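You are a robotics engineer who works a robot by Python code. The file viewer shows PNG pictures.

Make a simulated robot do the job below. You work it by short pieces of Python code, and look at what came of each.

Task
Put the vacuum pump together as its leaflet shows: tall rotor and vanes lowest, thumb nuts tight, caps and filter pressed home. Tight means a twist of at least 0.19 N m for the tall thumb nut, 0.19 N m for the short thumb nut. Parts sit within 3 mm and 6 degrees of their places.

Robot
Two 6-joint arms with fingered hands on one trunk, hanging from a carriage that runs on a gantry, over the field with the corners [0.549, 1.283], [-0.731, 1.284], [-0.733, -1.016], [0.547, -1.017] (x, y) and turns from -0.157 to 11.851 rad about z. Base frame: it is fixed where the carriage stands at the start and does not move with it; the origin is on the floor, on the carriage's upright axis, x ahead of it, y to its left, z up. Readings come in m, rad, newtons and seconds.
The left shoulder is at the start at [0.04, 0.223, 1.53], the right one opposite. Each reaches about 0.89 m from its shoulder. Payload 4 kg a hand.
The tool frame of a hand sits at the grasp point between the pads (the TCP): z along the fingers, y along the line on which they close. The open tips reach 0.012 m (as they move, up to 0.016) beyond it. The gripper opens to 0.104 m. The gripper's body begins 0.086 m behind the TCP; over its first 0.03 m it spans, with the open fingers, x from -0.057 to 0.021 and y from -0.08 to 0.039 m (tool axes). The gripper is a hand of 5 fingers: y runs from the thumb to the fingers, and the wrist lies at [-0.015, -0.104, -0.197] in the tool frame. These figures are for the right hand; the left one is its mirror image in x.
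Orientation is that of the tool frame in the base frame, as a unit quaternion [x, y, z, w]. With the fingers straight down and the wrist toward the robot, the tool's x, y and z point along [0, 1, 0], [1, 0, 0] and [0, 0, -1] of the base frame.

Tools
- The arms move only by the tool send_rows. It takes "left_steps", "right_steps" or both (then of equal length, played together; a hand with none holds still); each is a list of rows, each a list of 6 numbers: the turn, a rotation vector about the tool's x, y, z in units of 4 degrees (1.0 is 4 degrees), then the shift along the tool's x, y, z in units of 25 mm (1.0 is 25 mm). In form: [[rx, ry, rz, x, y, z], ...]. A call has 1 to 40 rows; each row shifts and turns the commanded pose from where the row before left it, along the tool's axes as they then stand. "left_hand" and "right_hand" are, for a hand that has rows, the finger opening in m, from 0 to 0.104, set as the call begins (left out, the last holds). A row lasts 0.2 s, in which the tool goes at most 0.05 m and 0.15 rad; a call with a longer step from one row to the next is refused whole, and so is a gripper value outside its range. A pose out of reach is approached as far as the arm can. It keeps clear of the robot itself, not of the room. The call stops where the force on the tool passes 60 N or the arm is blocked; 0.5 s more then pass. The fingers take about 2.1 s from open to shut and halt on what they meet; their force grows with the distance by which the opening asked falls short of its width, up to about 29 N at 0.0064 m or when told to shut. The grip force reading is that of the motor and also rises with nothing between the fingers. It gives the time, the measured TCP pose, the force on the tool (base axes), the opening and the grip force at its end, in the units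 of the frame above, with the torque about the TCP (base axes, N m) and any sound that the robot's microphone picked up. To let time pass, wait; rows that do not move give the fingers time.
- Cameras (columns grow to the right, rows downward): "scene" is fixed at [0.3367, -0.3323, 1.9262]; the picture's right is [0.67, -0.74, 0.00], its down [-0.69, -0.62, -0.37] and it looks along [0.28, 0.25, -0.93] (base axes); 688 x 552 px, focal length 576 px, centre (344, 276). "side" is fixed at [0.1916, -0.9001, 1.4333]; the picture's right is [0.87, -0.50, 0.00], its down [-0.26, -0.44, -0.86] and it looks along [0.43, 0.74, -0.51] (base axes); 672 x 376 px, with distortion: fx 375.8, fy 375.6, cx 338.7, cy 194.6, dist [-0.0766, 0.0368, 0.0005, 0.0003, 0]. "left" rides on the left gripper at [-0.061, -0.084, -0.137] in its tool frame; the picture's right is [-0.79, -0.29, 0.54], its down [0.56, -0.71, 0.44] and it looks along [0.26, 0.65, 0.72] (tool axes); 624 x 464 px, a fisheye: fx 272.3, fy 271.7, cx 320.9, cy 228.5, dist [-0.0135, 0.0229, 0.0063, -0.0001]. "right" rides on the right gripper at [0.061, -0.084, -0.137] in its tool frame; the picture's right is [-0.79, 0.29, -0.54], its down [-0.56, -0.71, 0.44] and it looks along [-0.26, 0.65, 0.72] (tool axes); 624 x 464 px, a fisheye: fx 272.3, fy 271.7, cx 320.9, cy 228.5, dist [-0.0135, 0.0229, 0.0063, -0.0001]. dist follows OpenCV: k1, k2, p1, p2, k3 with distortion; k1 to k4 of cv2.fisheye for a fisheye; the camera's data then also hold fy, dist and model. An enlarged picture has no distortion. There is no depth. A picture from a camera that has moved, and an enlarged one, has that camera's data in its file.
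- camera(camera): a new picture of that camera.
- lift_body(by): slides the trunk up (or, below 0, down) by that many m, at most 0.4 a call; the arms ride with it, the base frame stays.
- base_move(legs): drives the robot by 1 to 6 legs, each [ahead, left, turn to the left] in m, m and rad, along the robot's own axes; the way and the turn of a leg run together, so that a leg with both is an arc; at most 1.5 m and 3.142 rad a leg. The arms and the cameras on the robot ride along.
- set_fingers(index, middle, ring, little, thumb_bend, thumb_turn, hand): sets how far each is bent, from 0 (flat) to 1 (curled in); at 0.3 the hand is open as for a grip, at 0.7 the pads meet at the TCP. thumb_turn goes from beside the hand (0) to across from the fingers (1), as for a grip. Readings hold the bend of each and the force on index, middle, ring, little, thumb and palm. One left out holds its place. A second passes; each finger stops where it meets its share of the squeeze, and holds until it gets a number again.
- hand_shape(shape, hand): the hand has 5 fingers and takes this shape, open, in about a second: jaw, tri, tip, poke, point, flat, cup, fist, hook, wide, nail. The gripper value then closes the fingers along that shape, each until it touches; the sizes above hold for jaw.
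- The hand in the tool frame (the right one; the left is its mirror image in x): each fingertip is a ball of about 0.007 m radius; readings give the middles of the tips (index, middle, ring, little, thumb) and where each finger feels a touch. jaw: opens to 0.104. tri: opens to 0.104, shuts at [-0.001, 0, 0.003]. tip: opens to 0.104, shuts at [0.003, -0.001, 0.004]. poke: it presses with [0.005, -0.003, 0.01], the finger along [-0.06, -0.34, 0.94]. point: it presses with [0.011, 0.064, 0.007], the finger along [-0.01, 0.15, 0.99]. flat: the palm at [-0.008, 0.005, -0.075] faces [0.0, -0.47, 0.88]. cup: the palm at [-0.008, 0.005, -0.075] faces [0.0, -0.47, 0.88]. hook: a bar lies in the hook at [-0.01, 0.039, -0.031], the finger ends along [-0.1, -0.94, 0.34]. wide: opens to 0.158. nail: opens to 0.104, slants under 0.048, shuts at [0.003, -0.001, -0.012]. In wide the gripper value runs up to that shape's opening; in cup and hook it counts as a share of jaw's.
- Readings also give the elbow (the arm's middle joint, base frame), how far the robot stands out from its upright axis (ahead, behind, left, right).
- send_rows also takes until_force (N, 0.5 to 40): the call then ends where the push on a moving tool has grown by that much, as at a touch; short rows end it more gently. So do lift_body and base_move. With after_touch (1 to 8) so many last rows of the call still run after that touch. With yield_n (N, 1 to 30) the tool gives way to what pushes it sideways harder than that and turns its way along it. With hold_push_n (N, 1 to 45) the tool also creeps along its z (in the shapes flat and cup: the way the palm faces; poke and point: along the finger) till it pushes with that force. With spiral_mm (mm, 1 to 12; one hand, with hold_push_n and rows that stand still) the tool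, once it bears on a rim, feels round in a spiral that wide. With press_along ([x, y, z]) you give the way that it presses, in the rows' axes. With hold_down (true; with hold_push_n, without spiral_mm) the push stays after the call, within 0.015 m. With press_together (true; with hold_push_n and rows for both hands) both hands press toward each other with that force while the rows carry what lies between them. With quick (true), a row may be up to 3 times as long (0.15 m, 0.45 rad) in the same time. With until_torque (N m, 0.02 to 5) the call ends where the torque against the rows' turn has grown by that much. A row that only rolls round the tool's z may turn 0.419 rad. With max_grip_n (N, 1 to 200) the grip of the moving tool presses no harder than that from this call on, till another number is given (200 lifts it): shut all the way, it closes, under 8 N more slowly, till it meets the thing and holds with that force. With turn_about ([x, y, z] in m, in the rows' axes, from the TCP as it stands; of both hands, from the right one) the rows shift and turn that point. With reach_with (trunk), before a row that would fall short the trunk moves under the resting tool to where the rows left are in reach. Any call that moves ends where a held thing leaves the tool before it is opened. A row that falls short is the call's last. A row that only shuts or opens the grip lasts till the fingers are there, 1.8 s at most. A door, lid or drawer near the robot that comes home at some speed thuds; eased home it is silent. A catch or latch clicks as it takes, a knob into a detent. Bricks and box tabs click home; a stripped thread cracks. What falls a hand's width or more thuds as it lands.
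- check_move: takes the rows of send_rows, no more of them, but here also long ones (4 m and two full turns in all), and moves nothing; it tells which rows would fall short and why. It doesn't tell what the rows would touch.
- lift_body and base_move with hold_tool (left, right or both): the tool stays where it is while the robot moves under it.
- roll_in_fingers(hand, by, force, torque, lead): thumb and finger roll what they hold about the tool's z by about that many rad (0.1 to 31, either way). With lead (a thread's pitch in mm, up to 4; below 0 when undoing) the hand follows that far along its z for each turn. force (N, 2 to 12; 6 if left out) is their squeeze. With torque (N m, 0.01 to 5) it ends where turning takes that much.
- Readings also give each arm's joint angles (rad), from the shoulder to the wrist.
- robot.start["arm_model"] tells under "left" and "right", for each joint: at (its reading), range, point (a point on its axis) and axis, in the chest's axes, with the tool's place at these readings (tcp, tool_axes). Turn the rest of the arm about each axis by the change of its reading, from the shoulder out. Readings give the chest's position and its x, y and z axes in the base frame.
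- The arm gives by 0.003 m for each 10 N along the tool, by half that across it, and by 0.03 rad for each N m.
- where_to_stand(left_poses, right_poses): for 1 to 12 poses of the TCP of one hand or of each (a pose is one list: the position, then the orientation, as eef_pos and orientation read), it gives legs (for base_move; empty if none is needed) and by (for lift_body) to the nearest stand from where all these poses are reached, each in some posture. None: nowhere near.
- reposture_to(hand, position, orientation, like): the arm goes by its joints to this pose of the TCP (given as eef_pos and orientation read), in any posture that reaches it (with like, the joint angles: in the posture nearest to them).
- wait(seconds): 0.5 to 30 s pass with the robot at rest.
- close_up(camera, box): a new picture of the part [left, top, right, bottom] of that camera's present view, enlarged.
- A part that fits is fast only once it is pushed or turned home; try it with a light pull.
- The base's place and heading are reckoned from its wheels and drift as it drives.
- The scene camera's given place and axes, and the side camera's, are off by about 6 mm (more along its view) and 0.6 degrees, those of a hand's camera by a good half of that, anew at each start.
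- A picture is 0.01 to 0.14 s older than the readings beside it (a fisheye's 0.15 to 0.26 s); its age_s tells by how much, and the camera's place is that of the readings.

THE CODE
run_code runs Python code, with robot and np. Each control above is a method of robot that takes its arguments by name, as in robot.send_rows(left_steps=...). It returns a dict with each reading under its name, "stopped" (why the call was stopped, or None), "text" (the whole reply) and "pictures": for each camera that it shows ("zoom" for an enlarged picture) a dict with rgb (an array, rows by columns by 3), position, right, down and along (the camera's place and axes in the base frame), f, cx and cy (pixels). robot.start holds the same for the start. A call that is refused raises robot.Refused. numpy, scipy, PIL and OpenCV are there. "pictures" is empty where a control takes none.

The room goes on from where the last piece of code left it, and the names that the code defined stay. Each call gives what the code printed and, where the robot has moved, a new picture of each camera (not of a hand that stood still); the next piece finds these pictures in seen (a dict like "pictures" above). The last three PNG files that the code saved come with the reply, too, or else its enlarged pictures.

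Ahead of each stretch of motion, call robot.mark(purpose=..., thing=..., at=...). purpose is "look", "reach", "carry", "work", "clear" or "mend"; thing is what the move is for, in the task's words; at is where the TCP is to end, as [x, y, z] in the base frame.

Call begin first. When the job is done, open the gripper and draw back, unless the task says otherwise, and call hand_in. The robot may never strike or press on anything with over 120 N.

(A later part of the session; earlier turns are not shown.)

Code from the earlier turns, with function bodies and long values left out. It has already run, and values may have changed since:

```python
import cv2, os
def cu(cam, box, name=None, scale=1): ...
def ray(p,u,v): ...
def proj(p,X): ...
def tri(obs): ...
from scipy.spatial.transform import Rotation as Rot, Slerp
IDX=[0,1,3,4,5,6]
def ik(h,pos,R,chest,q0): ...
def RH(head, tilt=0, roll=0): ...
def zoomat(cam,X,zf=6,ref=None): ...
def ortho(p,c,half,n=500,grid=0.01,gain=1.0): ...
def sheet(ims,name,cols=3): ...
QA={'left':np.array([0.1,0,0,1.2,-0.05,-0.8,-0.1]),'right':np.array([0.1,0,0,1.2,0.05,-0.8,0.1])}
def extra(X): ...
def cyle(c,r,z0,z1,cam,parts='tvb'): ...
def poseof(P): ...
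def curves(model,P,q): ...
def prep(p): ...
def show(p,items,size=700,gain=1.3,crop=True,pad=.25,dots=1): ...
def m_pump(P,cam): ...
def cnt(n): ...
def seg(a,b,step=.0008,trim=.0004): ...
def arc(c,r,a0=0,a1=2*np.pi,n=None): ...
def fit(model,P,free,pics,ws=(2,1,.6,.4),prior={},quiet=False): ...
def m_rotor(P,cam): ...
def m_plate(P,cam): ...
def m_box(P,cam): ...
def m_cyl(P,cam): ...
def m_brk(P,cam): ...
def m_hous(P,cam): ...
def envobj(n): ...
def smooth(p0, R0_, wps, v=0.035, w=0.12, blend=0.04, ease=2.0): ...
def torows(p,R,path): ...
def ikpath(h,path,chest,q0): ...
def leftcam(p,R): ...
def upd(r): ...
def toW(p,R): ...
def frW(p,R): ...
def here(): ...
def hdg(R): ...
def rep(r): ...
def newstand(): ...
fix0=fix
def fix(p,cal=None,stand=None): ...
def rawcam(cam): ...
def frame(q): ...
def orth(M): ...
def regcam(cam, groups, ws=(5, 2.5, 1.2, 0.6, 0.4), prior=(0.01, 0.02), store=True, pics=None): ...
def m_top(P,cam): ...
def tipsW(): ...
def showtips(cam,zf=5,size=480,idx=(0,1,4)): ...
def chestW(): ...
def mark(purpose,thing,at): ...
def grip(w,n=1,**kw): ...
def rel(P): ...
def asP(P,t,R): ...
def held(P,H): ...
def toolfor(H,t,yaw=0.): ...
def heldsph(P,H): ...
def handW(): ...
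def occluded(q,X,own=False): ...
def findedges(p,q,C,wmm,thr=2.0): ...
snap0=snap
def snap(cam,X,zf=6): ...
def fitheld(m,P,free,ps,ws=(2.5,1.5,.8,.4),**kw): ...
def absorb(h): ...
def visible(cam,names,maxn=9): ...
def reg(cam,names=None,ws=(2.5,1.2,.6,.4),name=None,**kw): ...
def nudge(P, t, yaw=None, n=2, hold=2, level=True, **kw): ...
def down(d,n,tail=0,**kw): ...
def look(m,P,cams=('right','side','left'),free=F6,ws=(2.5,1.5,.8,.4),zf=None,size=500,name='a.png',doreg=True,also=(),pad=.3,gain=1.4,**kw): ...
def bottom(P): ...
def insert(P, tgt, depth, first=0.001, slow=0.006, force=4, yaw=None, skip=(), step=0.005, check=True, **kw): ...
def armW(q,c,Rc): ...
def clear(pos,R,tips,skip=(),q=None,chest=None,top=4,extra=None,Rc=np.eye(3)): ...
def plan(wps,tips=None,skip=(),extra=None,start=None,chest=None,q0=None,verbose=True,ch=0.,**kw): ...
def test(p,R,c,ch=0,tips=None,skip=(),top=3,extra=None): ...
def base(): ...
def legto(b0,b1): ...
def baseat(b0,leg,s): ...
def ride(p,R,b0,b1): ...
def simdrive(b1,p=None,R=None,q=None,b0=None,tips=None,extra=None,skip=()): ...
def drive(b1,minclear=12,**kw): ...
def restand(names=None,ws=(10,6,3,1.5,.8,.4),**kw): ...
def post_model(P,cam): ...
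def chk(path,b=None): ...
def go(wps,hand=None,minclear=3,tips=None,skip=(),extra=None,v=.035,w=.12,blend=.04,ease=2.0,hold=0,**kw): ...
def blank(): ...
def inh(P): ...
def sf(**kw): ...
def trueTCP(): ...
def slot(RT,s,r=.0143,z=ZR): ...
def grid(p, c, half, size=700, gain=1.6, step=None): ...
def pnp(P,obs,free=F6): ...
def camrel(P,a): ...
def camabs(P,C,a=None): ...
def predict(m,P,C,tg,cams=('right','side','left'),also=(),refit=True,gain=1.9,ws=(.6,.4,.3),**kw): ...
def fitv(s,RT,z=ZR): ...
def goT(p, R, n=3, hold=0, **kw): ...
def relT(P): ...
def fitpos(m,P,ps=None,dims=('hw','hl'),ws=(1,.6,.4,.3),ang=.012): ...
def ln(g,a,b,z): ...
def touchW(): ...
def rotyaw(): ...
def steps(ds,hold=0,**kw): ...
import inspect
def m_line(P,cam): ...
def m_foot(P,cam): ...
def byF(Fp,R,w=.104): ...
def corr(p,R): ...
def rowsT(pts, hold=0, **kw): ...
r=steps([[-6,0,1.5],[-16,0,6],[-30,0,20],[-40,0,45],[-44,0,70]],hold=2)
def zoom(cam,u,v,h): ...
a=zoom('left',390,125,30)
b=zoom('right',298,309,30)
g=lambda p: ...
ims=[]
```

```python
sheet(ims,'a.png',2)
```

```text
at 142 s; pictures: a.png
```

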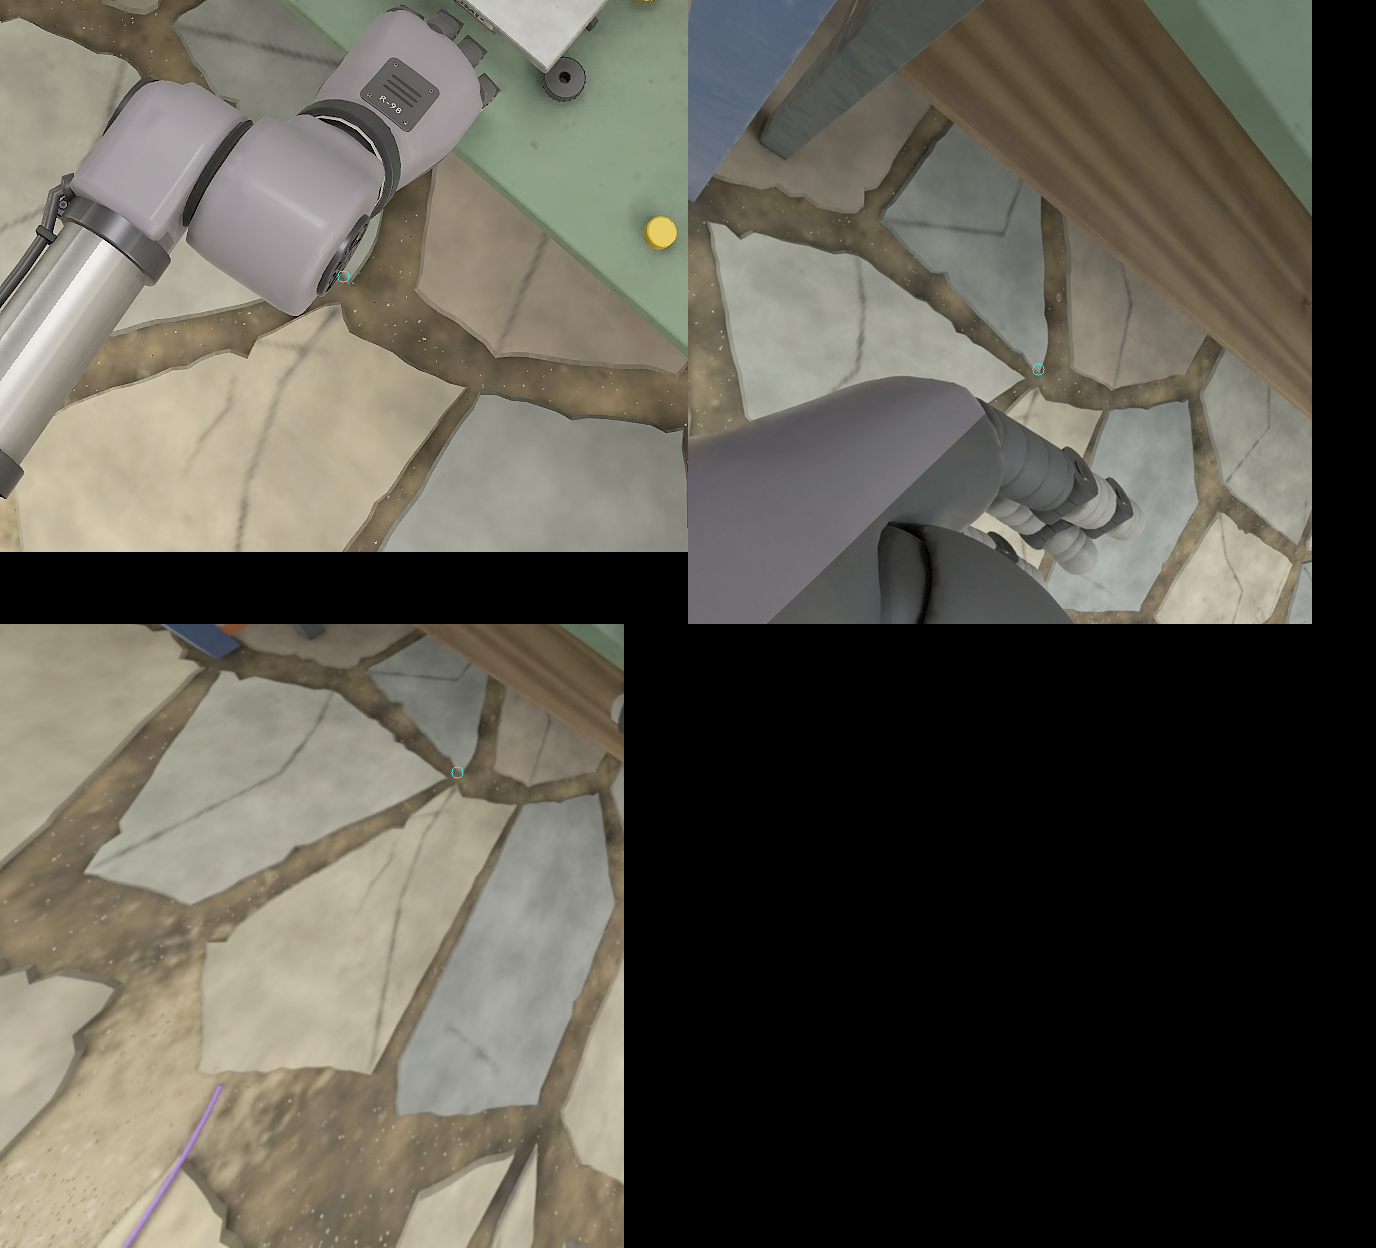

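```python
def tiles(cam,boxes,name,cols=3,size=620):
    out=[]
    for bx in boxes:
        im=g(cu(cam,[float(v) for v in bx]));s=size/max(im.shape[:2]);im=cv2.resize(im,None,fx=s,fy=s,interpolation=cv2.INTER_AREA)
        cv2.putText(im,str(bx),(5,18),0,.55,(255,0,0),2);out.append(im)
    sheet(out,name,cols)
tiles('left',[[20,20,180,180],[160,0,320,160],[300,120,460,280],[170,270,330,430],[300,250,460,410],[0,120,120,240]],'a.png')
tiles('right',[[0,90,160,250],[20,220,180,380],[150,304,310,464],[290,304,450,464],[420,344,540,464],[60,330,194,464]],'b.png')
tiles('side',[[0,200,180,376],[140,200,320,376],[250,220,410,376]],'c.png')
```

```text
at 142 s; pictures: a.png, b.png, c.png
```

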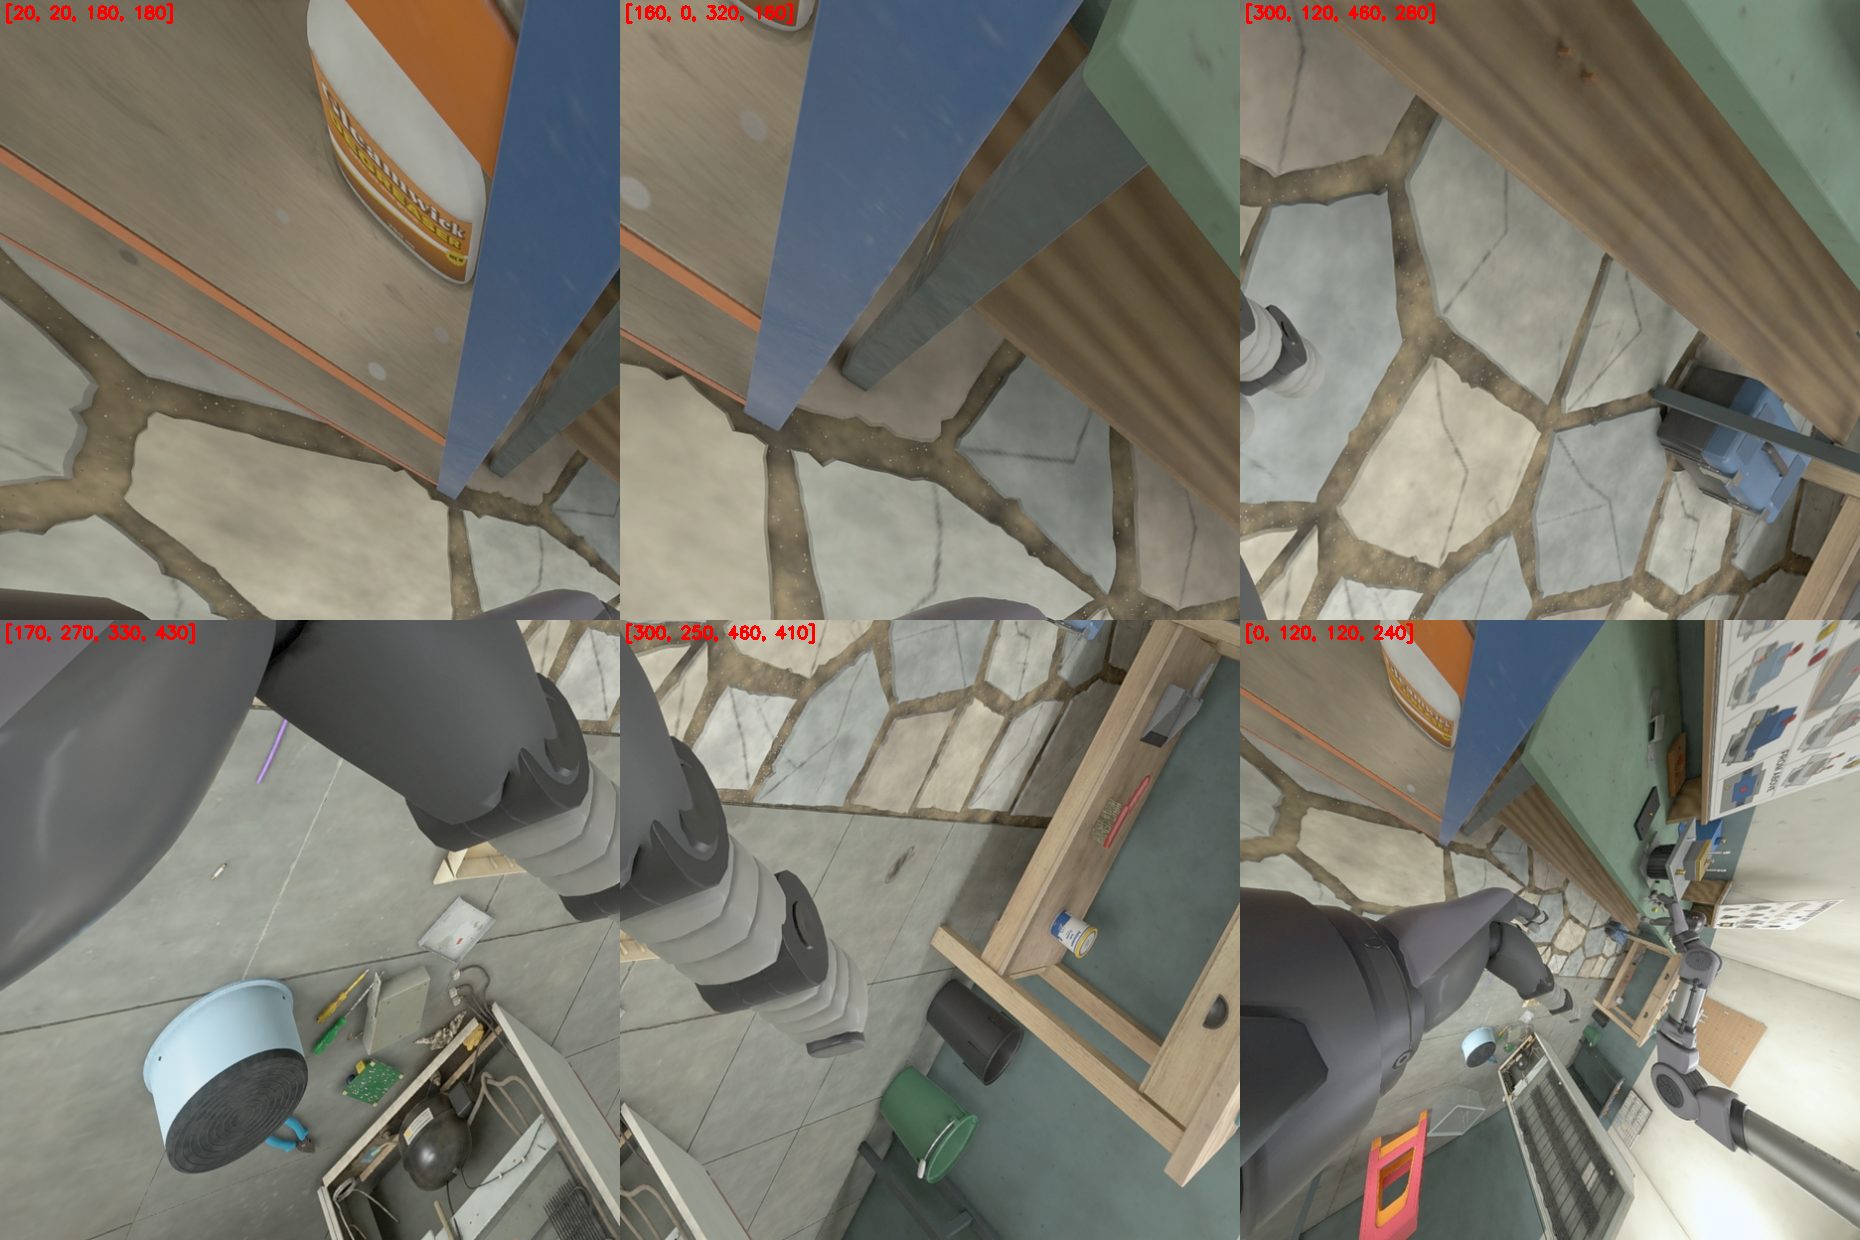

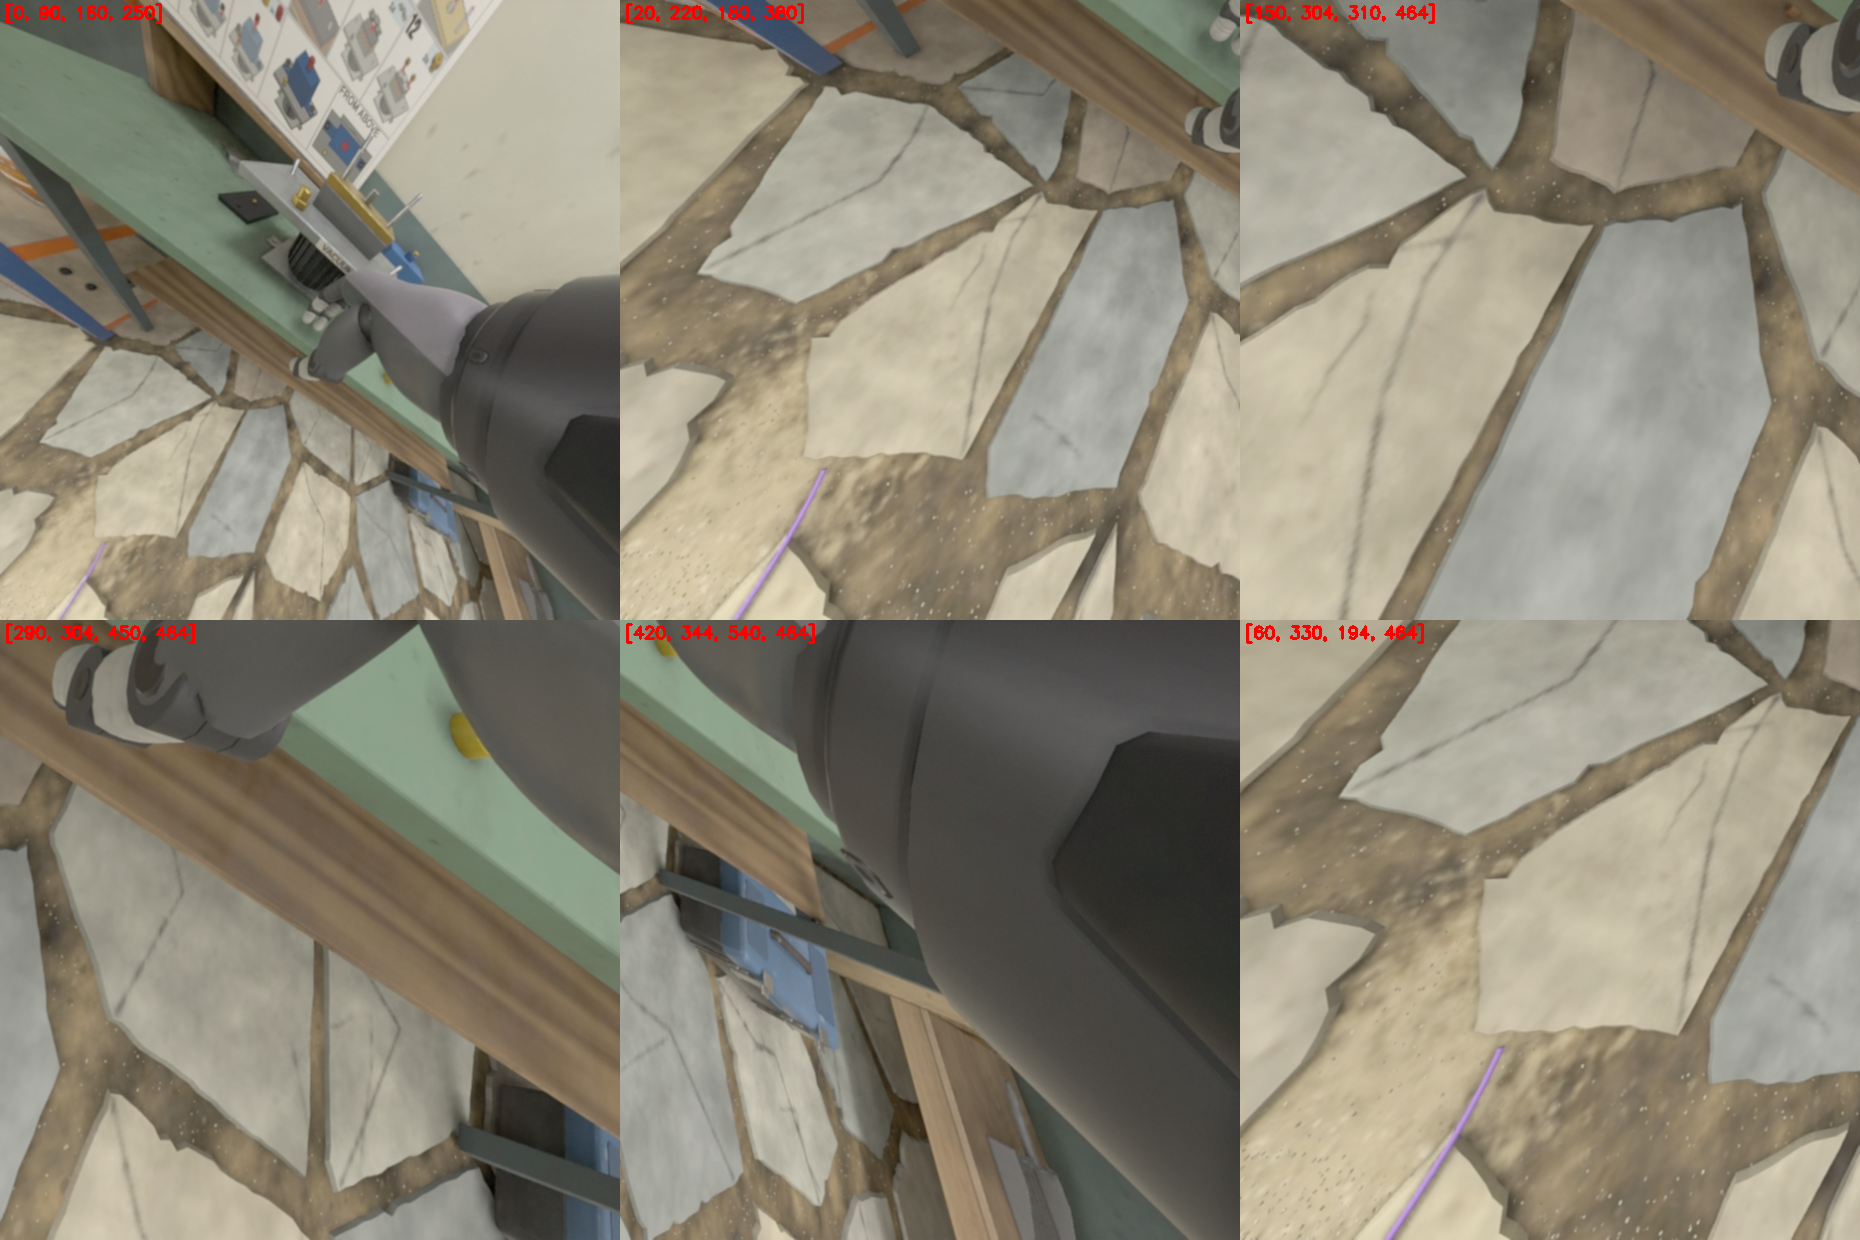

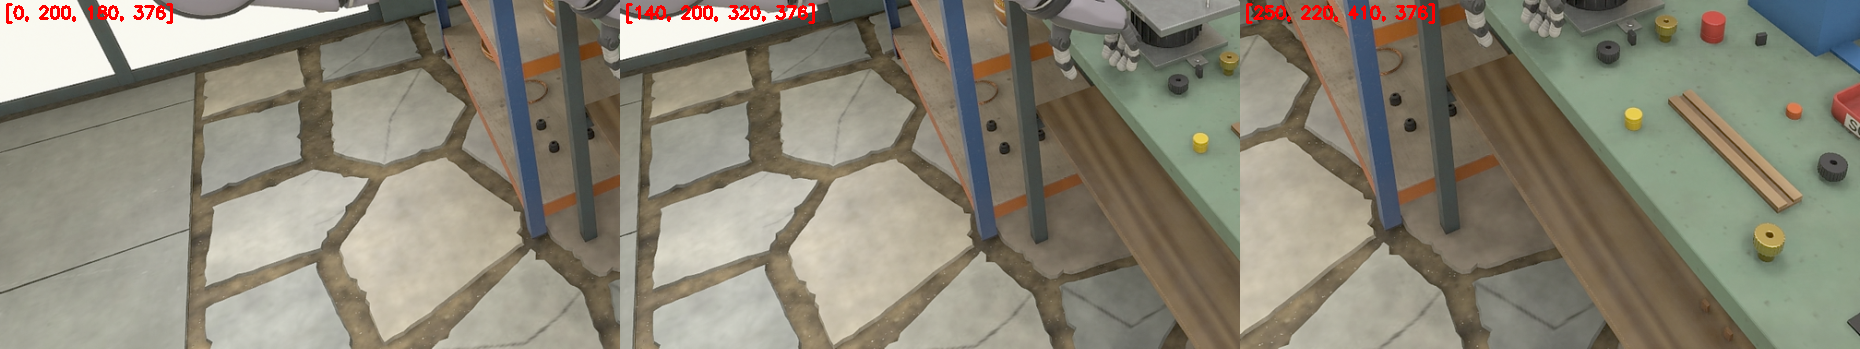

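```python
print(r['text'])
for pos in([.4,-.2,.02],[.75,-.2,.02],[-.3,-.2,.02]):
    print(robot.where_to_stand(right_poses=[pos+list(map(float,Rot.from_matrix(RH(0,0,0)).as_quat()))])['text'])
```

```text
t: 139.3
left_eef_pos: [0.2966, 0.2308, 0.9673]
left_orientation: [0.255, 0.685, -0.676, 0.09]
left_wrist_force: [0.3, -0.9, -0.4]
left_moment: [0.0, 0.02, -0.01]
left_width: 0.1037
left_finger_force: 0.0
left_shape: jaw
left_bend: [0.3, 0.3, 0.3, 0.3, 0.3, 0.98]
left_finger forces: [0.0, 0.0, 0.1, 0.0, 0.0, 0.0]
left_fingertips: [[-0.0107, 0.0586, 0.0023], [0.0095, 0.0595, 0.0039], [0.0309, 0.0587, -0.0003], [0.0546, 0.055, -0.0182], [0.0002, -0.0594, 0.0021]]
left_joint angles: [-0.948, 0.422, 0.0, 1.95, -1.696, 1.004, -2.55]
left_elbow: [0.0134, 0.4971, 1.2127]
right_eef_pos: [0.515, -0.2042, 0.8679]
right_orientation: [0.674, 0.739, 0.013, 0.003]
right_wrist_force: [0.7, -0.8, -0.2]
right_moment: [-0.03, 0.0, -0.02]
right_width: 0.0447
right_finger_force: 0.0
right_shape: jaw
right_bend: [0.52, 0.52, 0.52, 0.52, 0.53, 1.0]
right_finger forces: [0.0, 0.0, 0.1, 0.1, 0.1, 0.0]
right_fingertips: [[0.0076, 0.0298, 0.0042], [-0.0089, 0.0301, 0.004], [-0.0286, 0.0301, 0.0011], [-0.0498, 0.0307, -0.0124], [0.0001, -0.031, 0.0024]]
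right_joint angles: [-0.572, 0.344, 0.0, 2.023, 0.253, -0.761, 0.077]
right_elbow: [0.0973, -0.203, 1.133]
right joints allow a turn about the tool's z of: [2.443, -2.094]
trunk travel left (down, up): [-0.595, 0.205]
robot x, y, heading: [0.2093, 0.1328, -0.007]
stands out: [0.372, 0.274, 0.432, 0.405]
chest position: [0.2098, 0.132, 1.421]
chest axes: [[1.0, -0.0028, 0.0005], [0.0028, 1.0, 0.0004], [-0.0005, -0.0004, 1.0]]
heard: thud
stopped in row 4 (right hand): the held thing left the tool; the commanded pose is now the measured one
legs: None
by: None
legs: None
by: None
legs: None
by: None
at 142 s; pictures: scene, side
```

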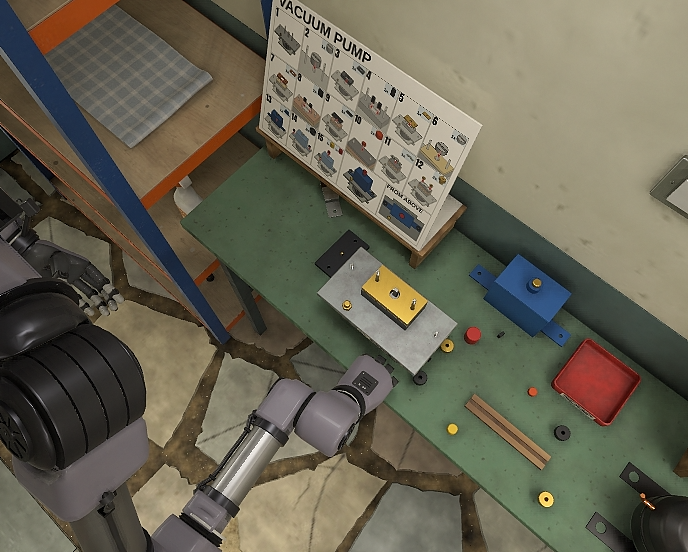

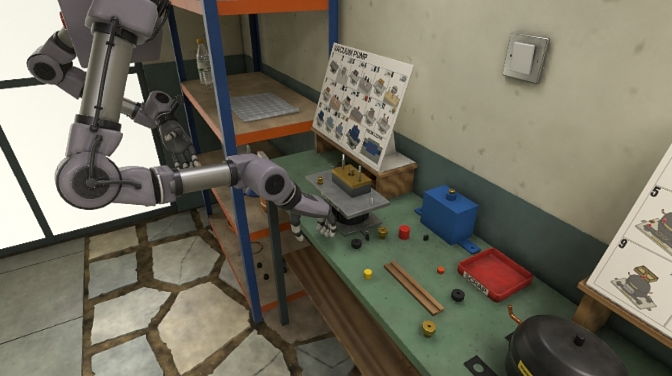

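```python
am=robot.start['arm_model']['right']
print(am); print(robot.start['chest position'] if 'chest position' in robot.start else [k for k in robot.start])
print(IDX,QA)
out=[]
for c in('scene','side','left','right'):
    p=robot.camera(camera=c)['pictures'][c];im=ortho(p,[0.0,0,0],1.1,n=800,grid=.2,gain=1.4);out.append(im)
sheet(out,'a.png',2)
```

```text
{'at': [-0.44628, 1.28805, 0.0, 2.09178, 0.67544, -0.78697, 0.73985], 'range': [[-1.15192, 2.96706], [-0.40143, 2.56563], [0.0, 0.0], [0.03491, 2.51327], [-2.86234, 2.86234], [-2.00713, 2.00713], [-3.00197, 3.00197]], 'point': [[0.04, -0.1523, 0.0], [0.04, -0.223, 0.0], [0.0276, -0.3221, -0.026], [0.0259, -0.5535, -0.0996], [0.1196, -0.5314, -0.1374], [0.3302, -0.4772, -0.1643], [0.3633, -0.4772, -0.2083]], 'axis': [[0.0, -1.0, 0.0], [-0.9021, 0.0, 0.4316], [0.0, 0.0, 0.0], [0.4145, -0.279, 0.8662], [0.8423, 0.478, -0.2491], [0.5389, -0.7384, 0.4053], [0.6016, 0.0006, -0.7988]], 'slides': [False, False, False, False, False, False, False], 'tcp': [0.4346, -0.4621, -0.3616], 'tool_axes': [[-0.0005, 1.0, 0.0004], [1.0, 0.0005, -0.0003], [-0.0003, 0.0004, -1.0]]}
[-0.0011, -0.0, 1.5284]
[0, 1, 3, 4, 5, 6] {'left': array([ 0.1 ,  0.  ,  0.  ,  1.2 , -0.05, -0.8 , -0.1 ]), 'right': array([ 0.1 ,  0.  ,  0.  ,  1.2 ,  0.05, -0.8 ,  0.1 ])}
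at 142 s; pictures: a.png
```

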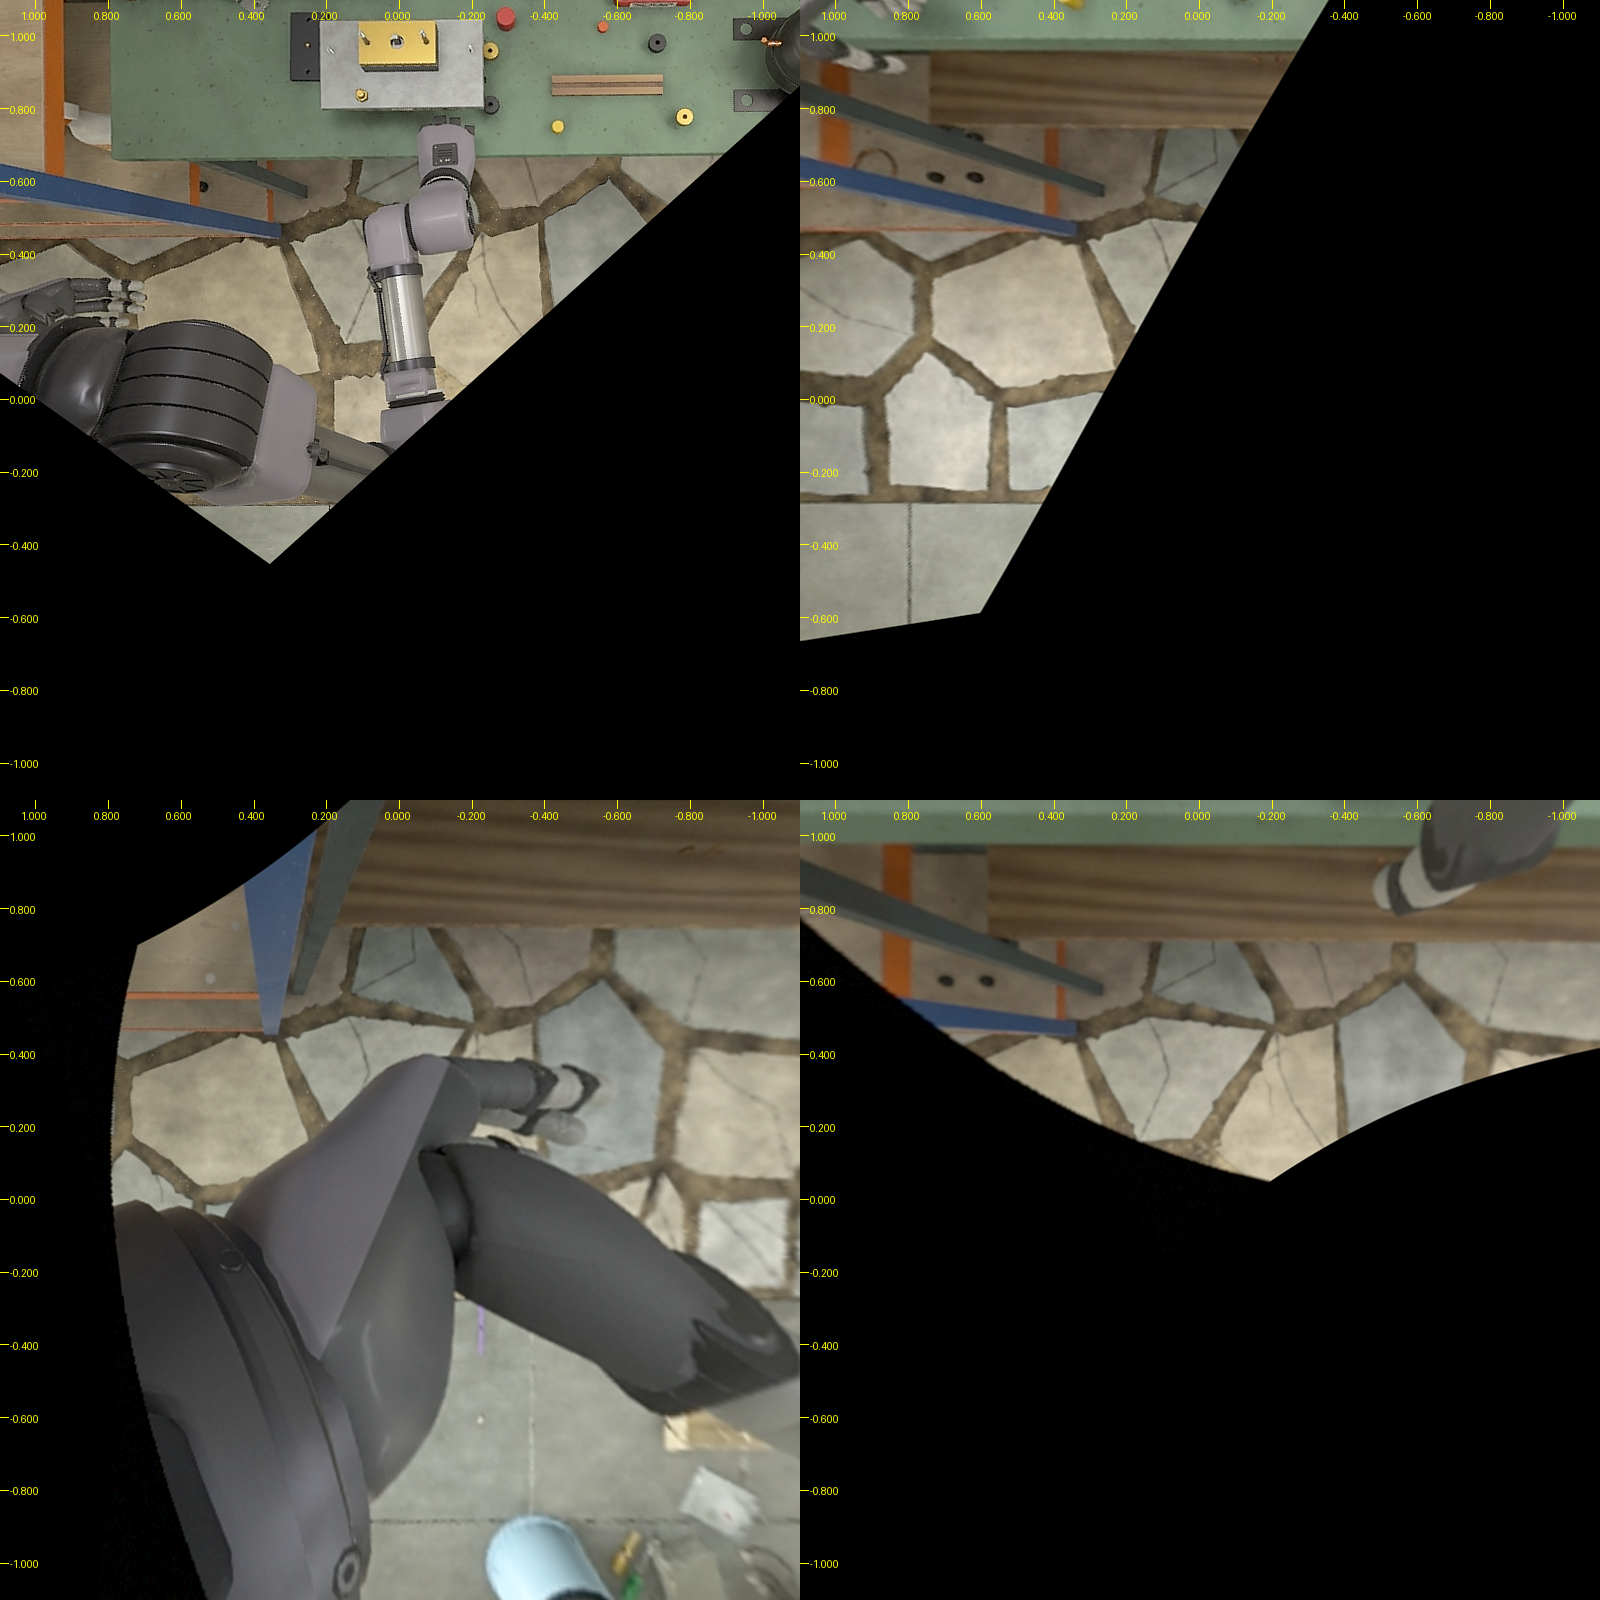

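```python
c=np.array([0,0,.826])
def lowest(R,dx,dy,c=c):
    q=QA['right'];best=None
    for z in np.arange(.30,-.08,-.01):
        q,e=ik('right',np.array([dx,dy,z]),R,c,q)
        if e<1e-3: best=(round(z,3),np.round(q[IDX],2))
        elif best is not None: break
    return best
for tl in(0,-10,-20,-28):
    for dx in(.05,.15,.25):
        print(tl,dx,lowest(RH(0,tl,0),dx,-.21))
for z in(.02,.05,.08,.12,.16):
    print(z,robot.where_to_stand(right_poses=[[.3,-.2,z]+list(map(float,Rot.from_matrix(RH(0,0,0)).as_quat()))])['text'])
```

```text
0 0.05 (np.float64(0.12), array([-0.9 , -0.15,  1.54,  0.04,  0.  , -0.19]))
0 0.15 (np.float64(0.1), array([-0.67, -0.13,  1.38, -0.45, -0.07,  0.32]))
0 0.25 (np.float64(0.07), array([-0.39, -0.11,  1.14, -0.52, -0.11,  0.43]))
-10 0.05 (np.float64(0.08), array([-0.77, -0.13,  1.34, -0.42, -0.1 ,  0.3 ]))
-10 0.15 (np.float64(0.03), array([-0.46, -0.1 ,  1.01, -0.63, -0.1 ,  0.55]))
-10 0.25 (np.float64(0.01), array([-0.17, -0.08,  0.74, -0.64, -0.11,  0.59]))
-20 0.05 (np.float64(-0.0), array([-0.5 , -0.07,  0.83, -0.85, -0.06,  0.8 ]))
-20 0.15 (np.float64(-0.02), array([-0.23, -0.09,  0.66, -0.54, -0.15,  0.49]))
-20 0.25 (np.float64(-0.02), array([ 0.06, -0.08,  0.35, -0.59, -0.14,  0.56]))
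-28 0.05 (np.float64(-0.03), array([-0.33, -0.09,  0.63, -0.49, -0.17,  0.45]))
-28 0.15 (np.float64(-0.04), array([-0.03, -0.08,  0.31, -0.56, -0.15,  0.54]))
-28 0.25 (np.float64(-0.02), array([ 0.23, -0.08,  0.13, -0.41, -0.21,  0.41]))
0.02 legs: None
by: None
0.05 legs: None
by: None
0.08 legs: None
by: None
0.12 legs: [[0.0, -0.075, 0.0]]
by: -0.5
0.16 legs: [[0.0, -0.075, 0.0]]
by: -0.5
at 142 s; pictures: scene, side
```

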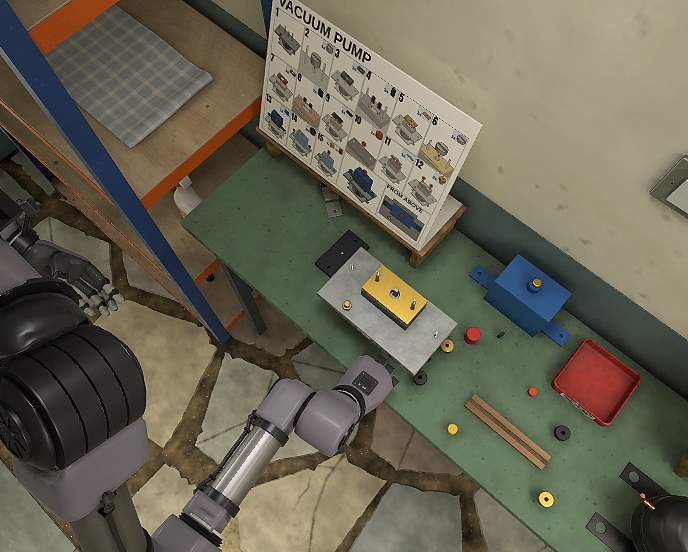

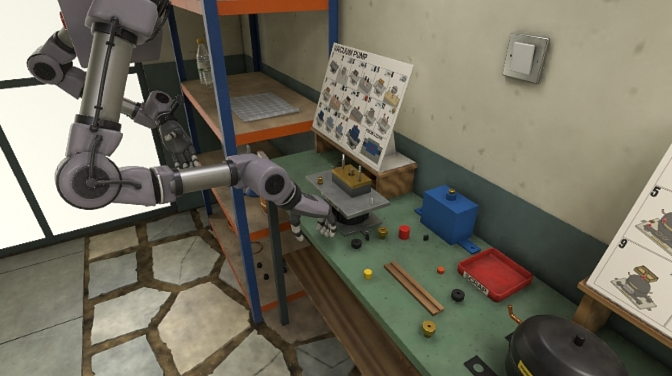

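```python
mark('mend','short rotor',[.33,-.22,.70])
p0,R0n=here()
wps=[(p0+[-.08,0,.012],RH(3,-8,0)),(np.array([.33,-.22,.70]),RH(0,-40,0))]
r=go(wps,hand=.09,v=.045,w=.14,hold=2)
p=robot.camera(camera='right')['pictures']['right']
out=[ortho(p,[0.0,0,0],1.1,n=900,grid=.2,gain=1.4),cv2.resize(g(p),None,fx=1.5,fy=1.5,interpolation=cv2.INTER_CUBIC)]
sheet(out,'a.png',2)
```

```text
9 rows ikerr 0.0000 margins [0.42 0.6  0.38 2.62 0.93 2.83] |j6|>0.77 qend [-0.45  0.2   1.47  0.21 -1.08 -0.02] 
   [(18.5, 'plate', 'm', 0.0), (19.9, 'table', 'm', 0.0), (50.0, 'foot', 'm', 0.0), (51.0, 'blackN1', 'l', 0.0), (55.9, 'motor', 'i', 0.0), (68.5, 'stack', 'm', 0.0)]
t 143.9 stop:None W [ 0.329  -0.2206  0.7018] [ -0.19 -39.76  -0.37] F [-0.5, -0.5, 1.1] M [-0.01, -0.02, -0.01] w 0.0905 ff [0.0, 0.1, 0.0, 0.0, 0.0, 0.0]
  > right joints allow a turn about the tool's z of: [2.269, -1.571]
  miss mm [-0.99 -0.63  1.8 ] deg [-0.28 -0.23  0.04]
at 144 s; pictures: scene, right, side, a.png
```

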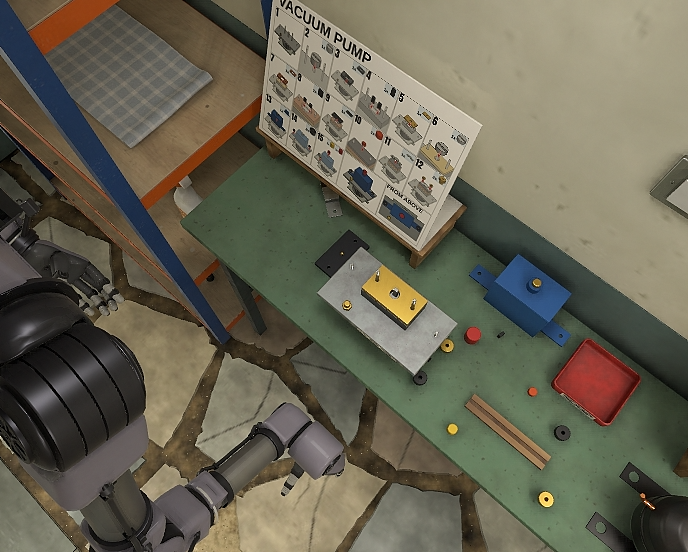

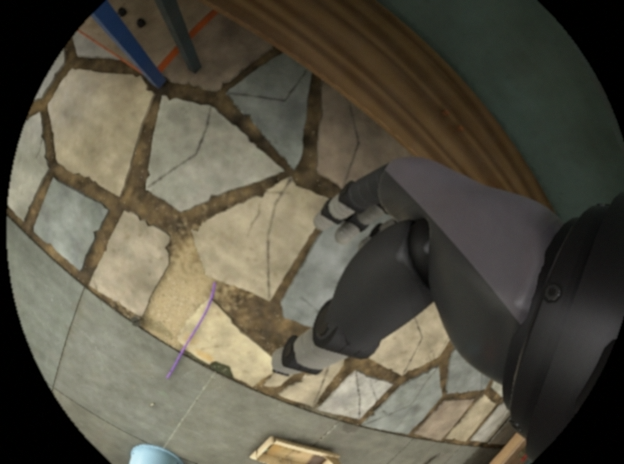

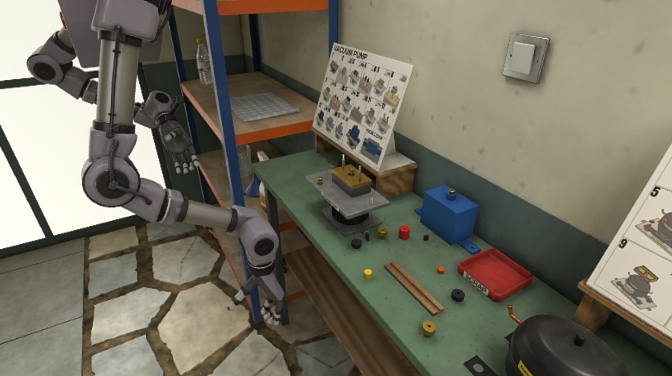

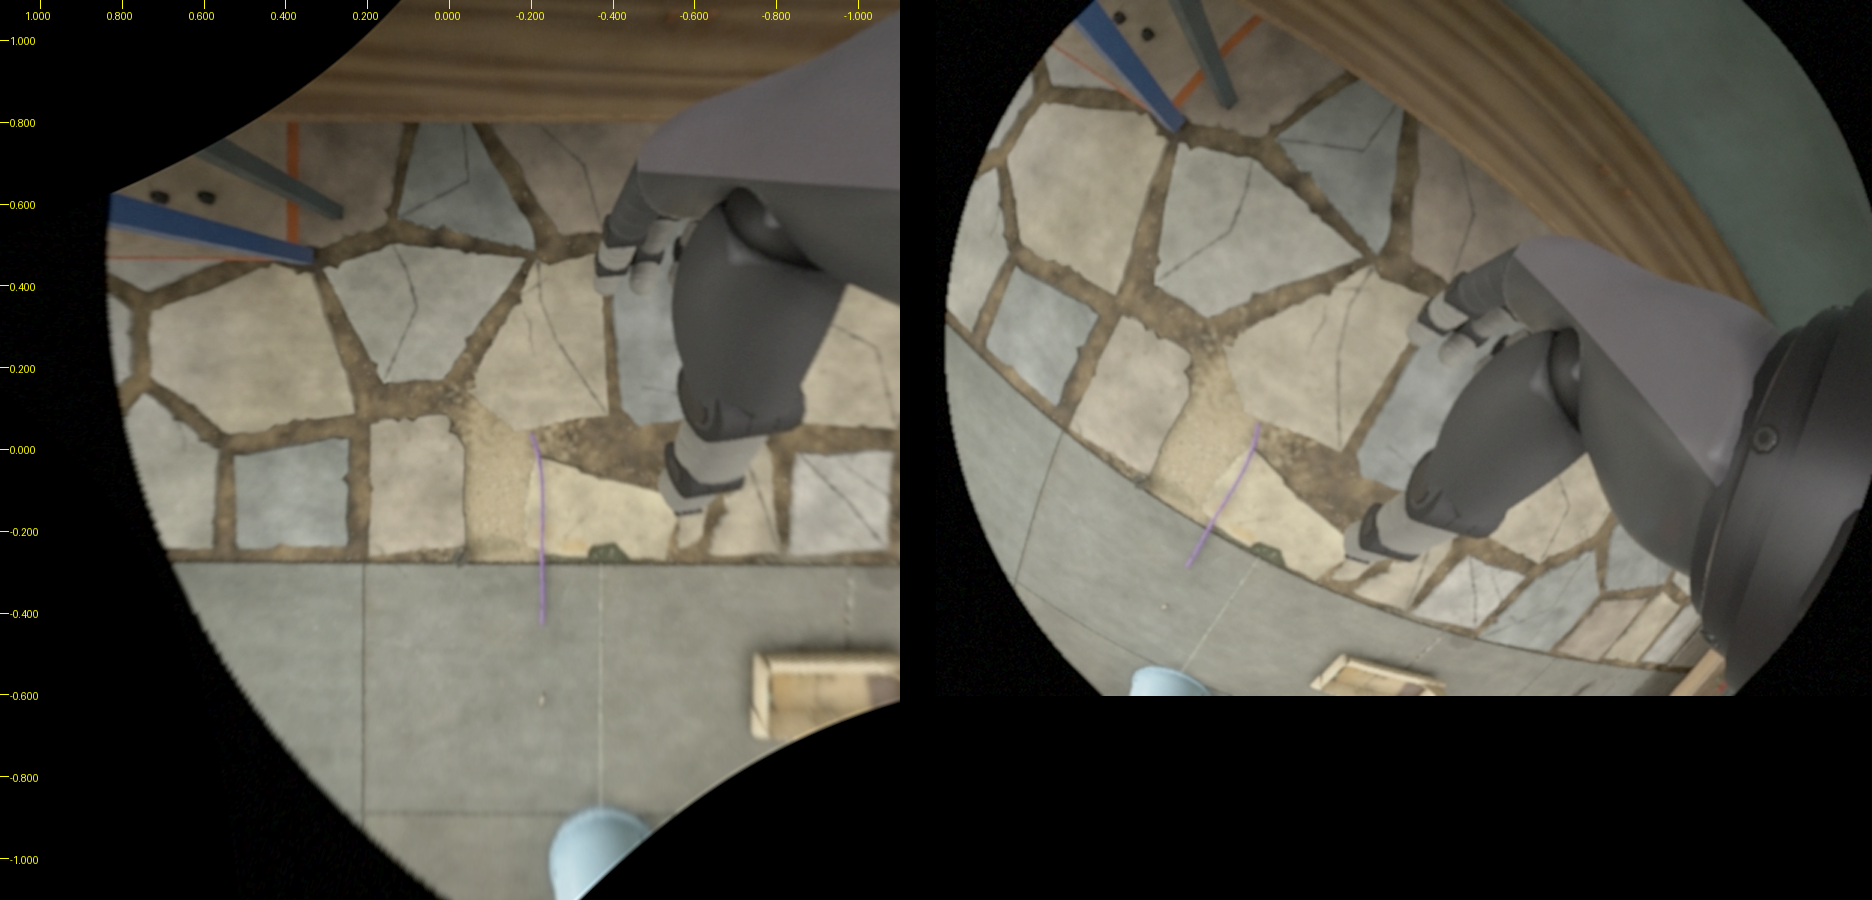

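```python
ps=[snap('right',[-.25,-.39,0],8),snap('right',[-.61,-.23,0],8),snap('right',[.7,.2,0],4),snap('right',[.7,-.2,0],4),snap('right',[.8,-.3,.35],4),snap('left',[-.1,-.65,0],5)]
sheet([g(p) for p in ps],'a.png',3)
```

```text
at 144 s; pictures: a.png
```

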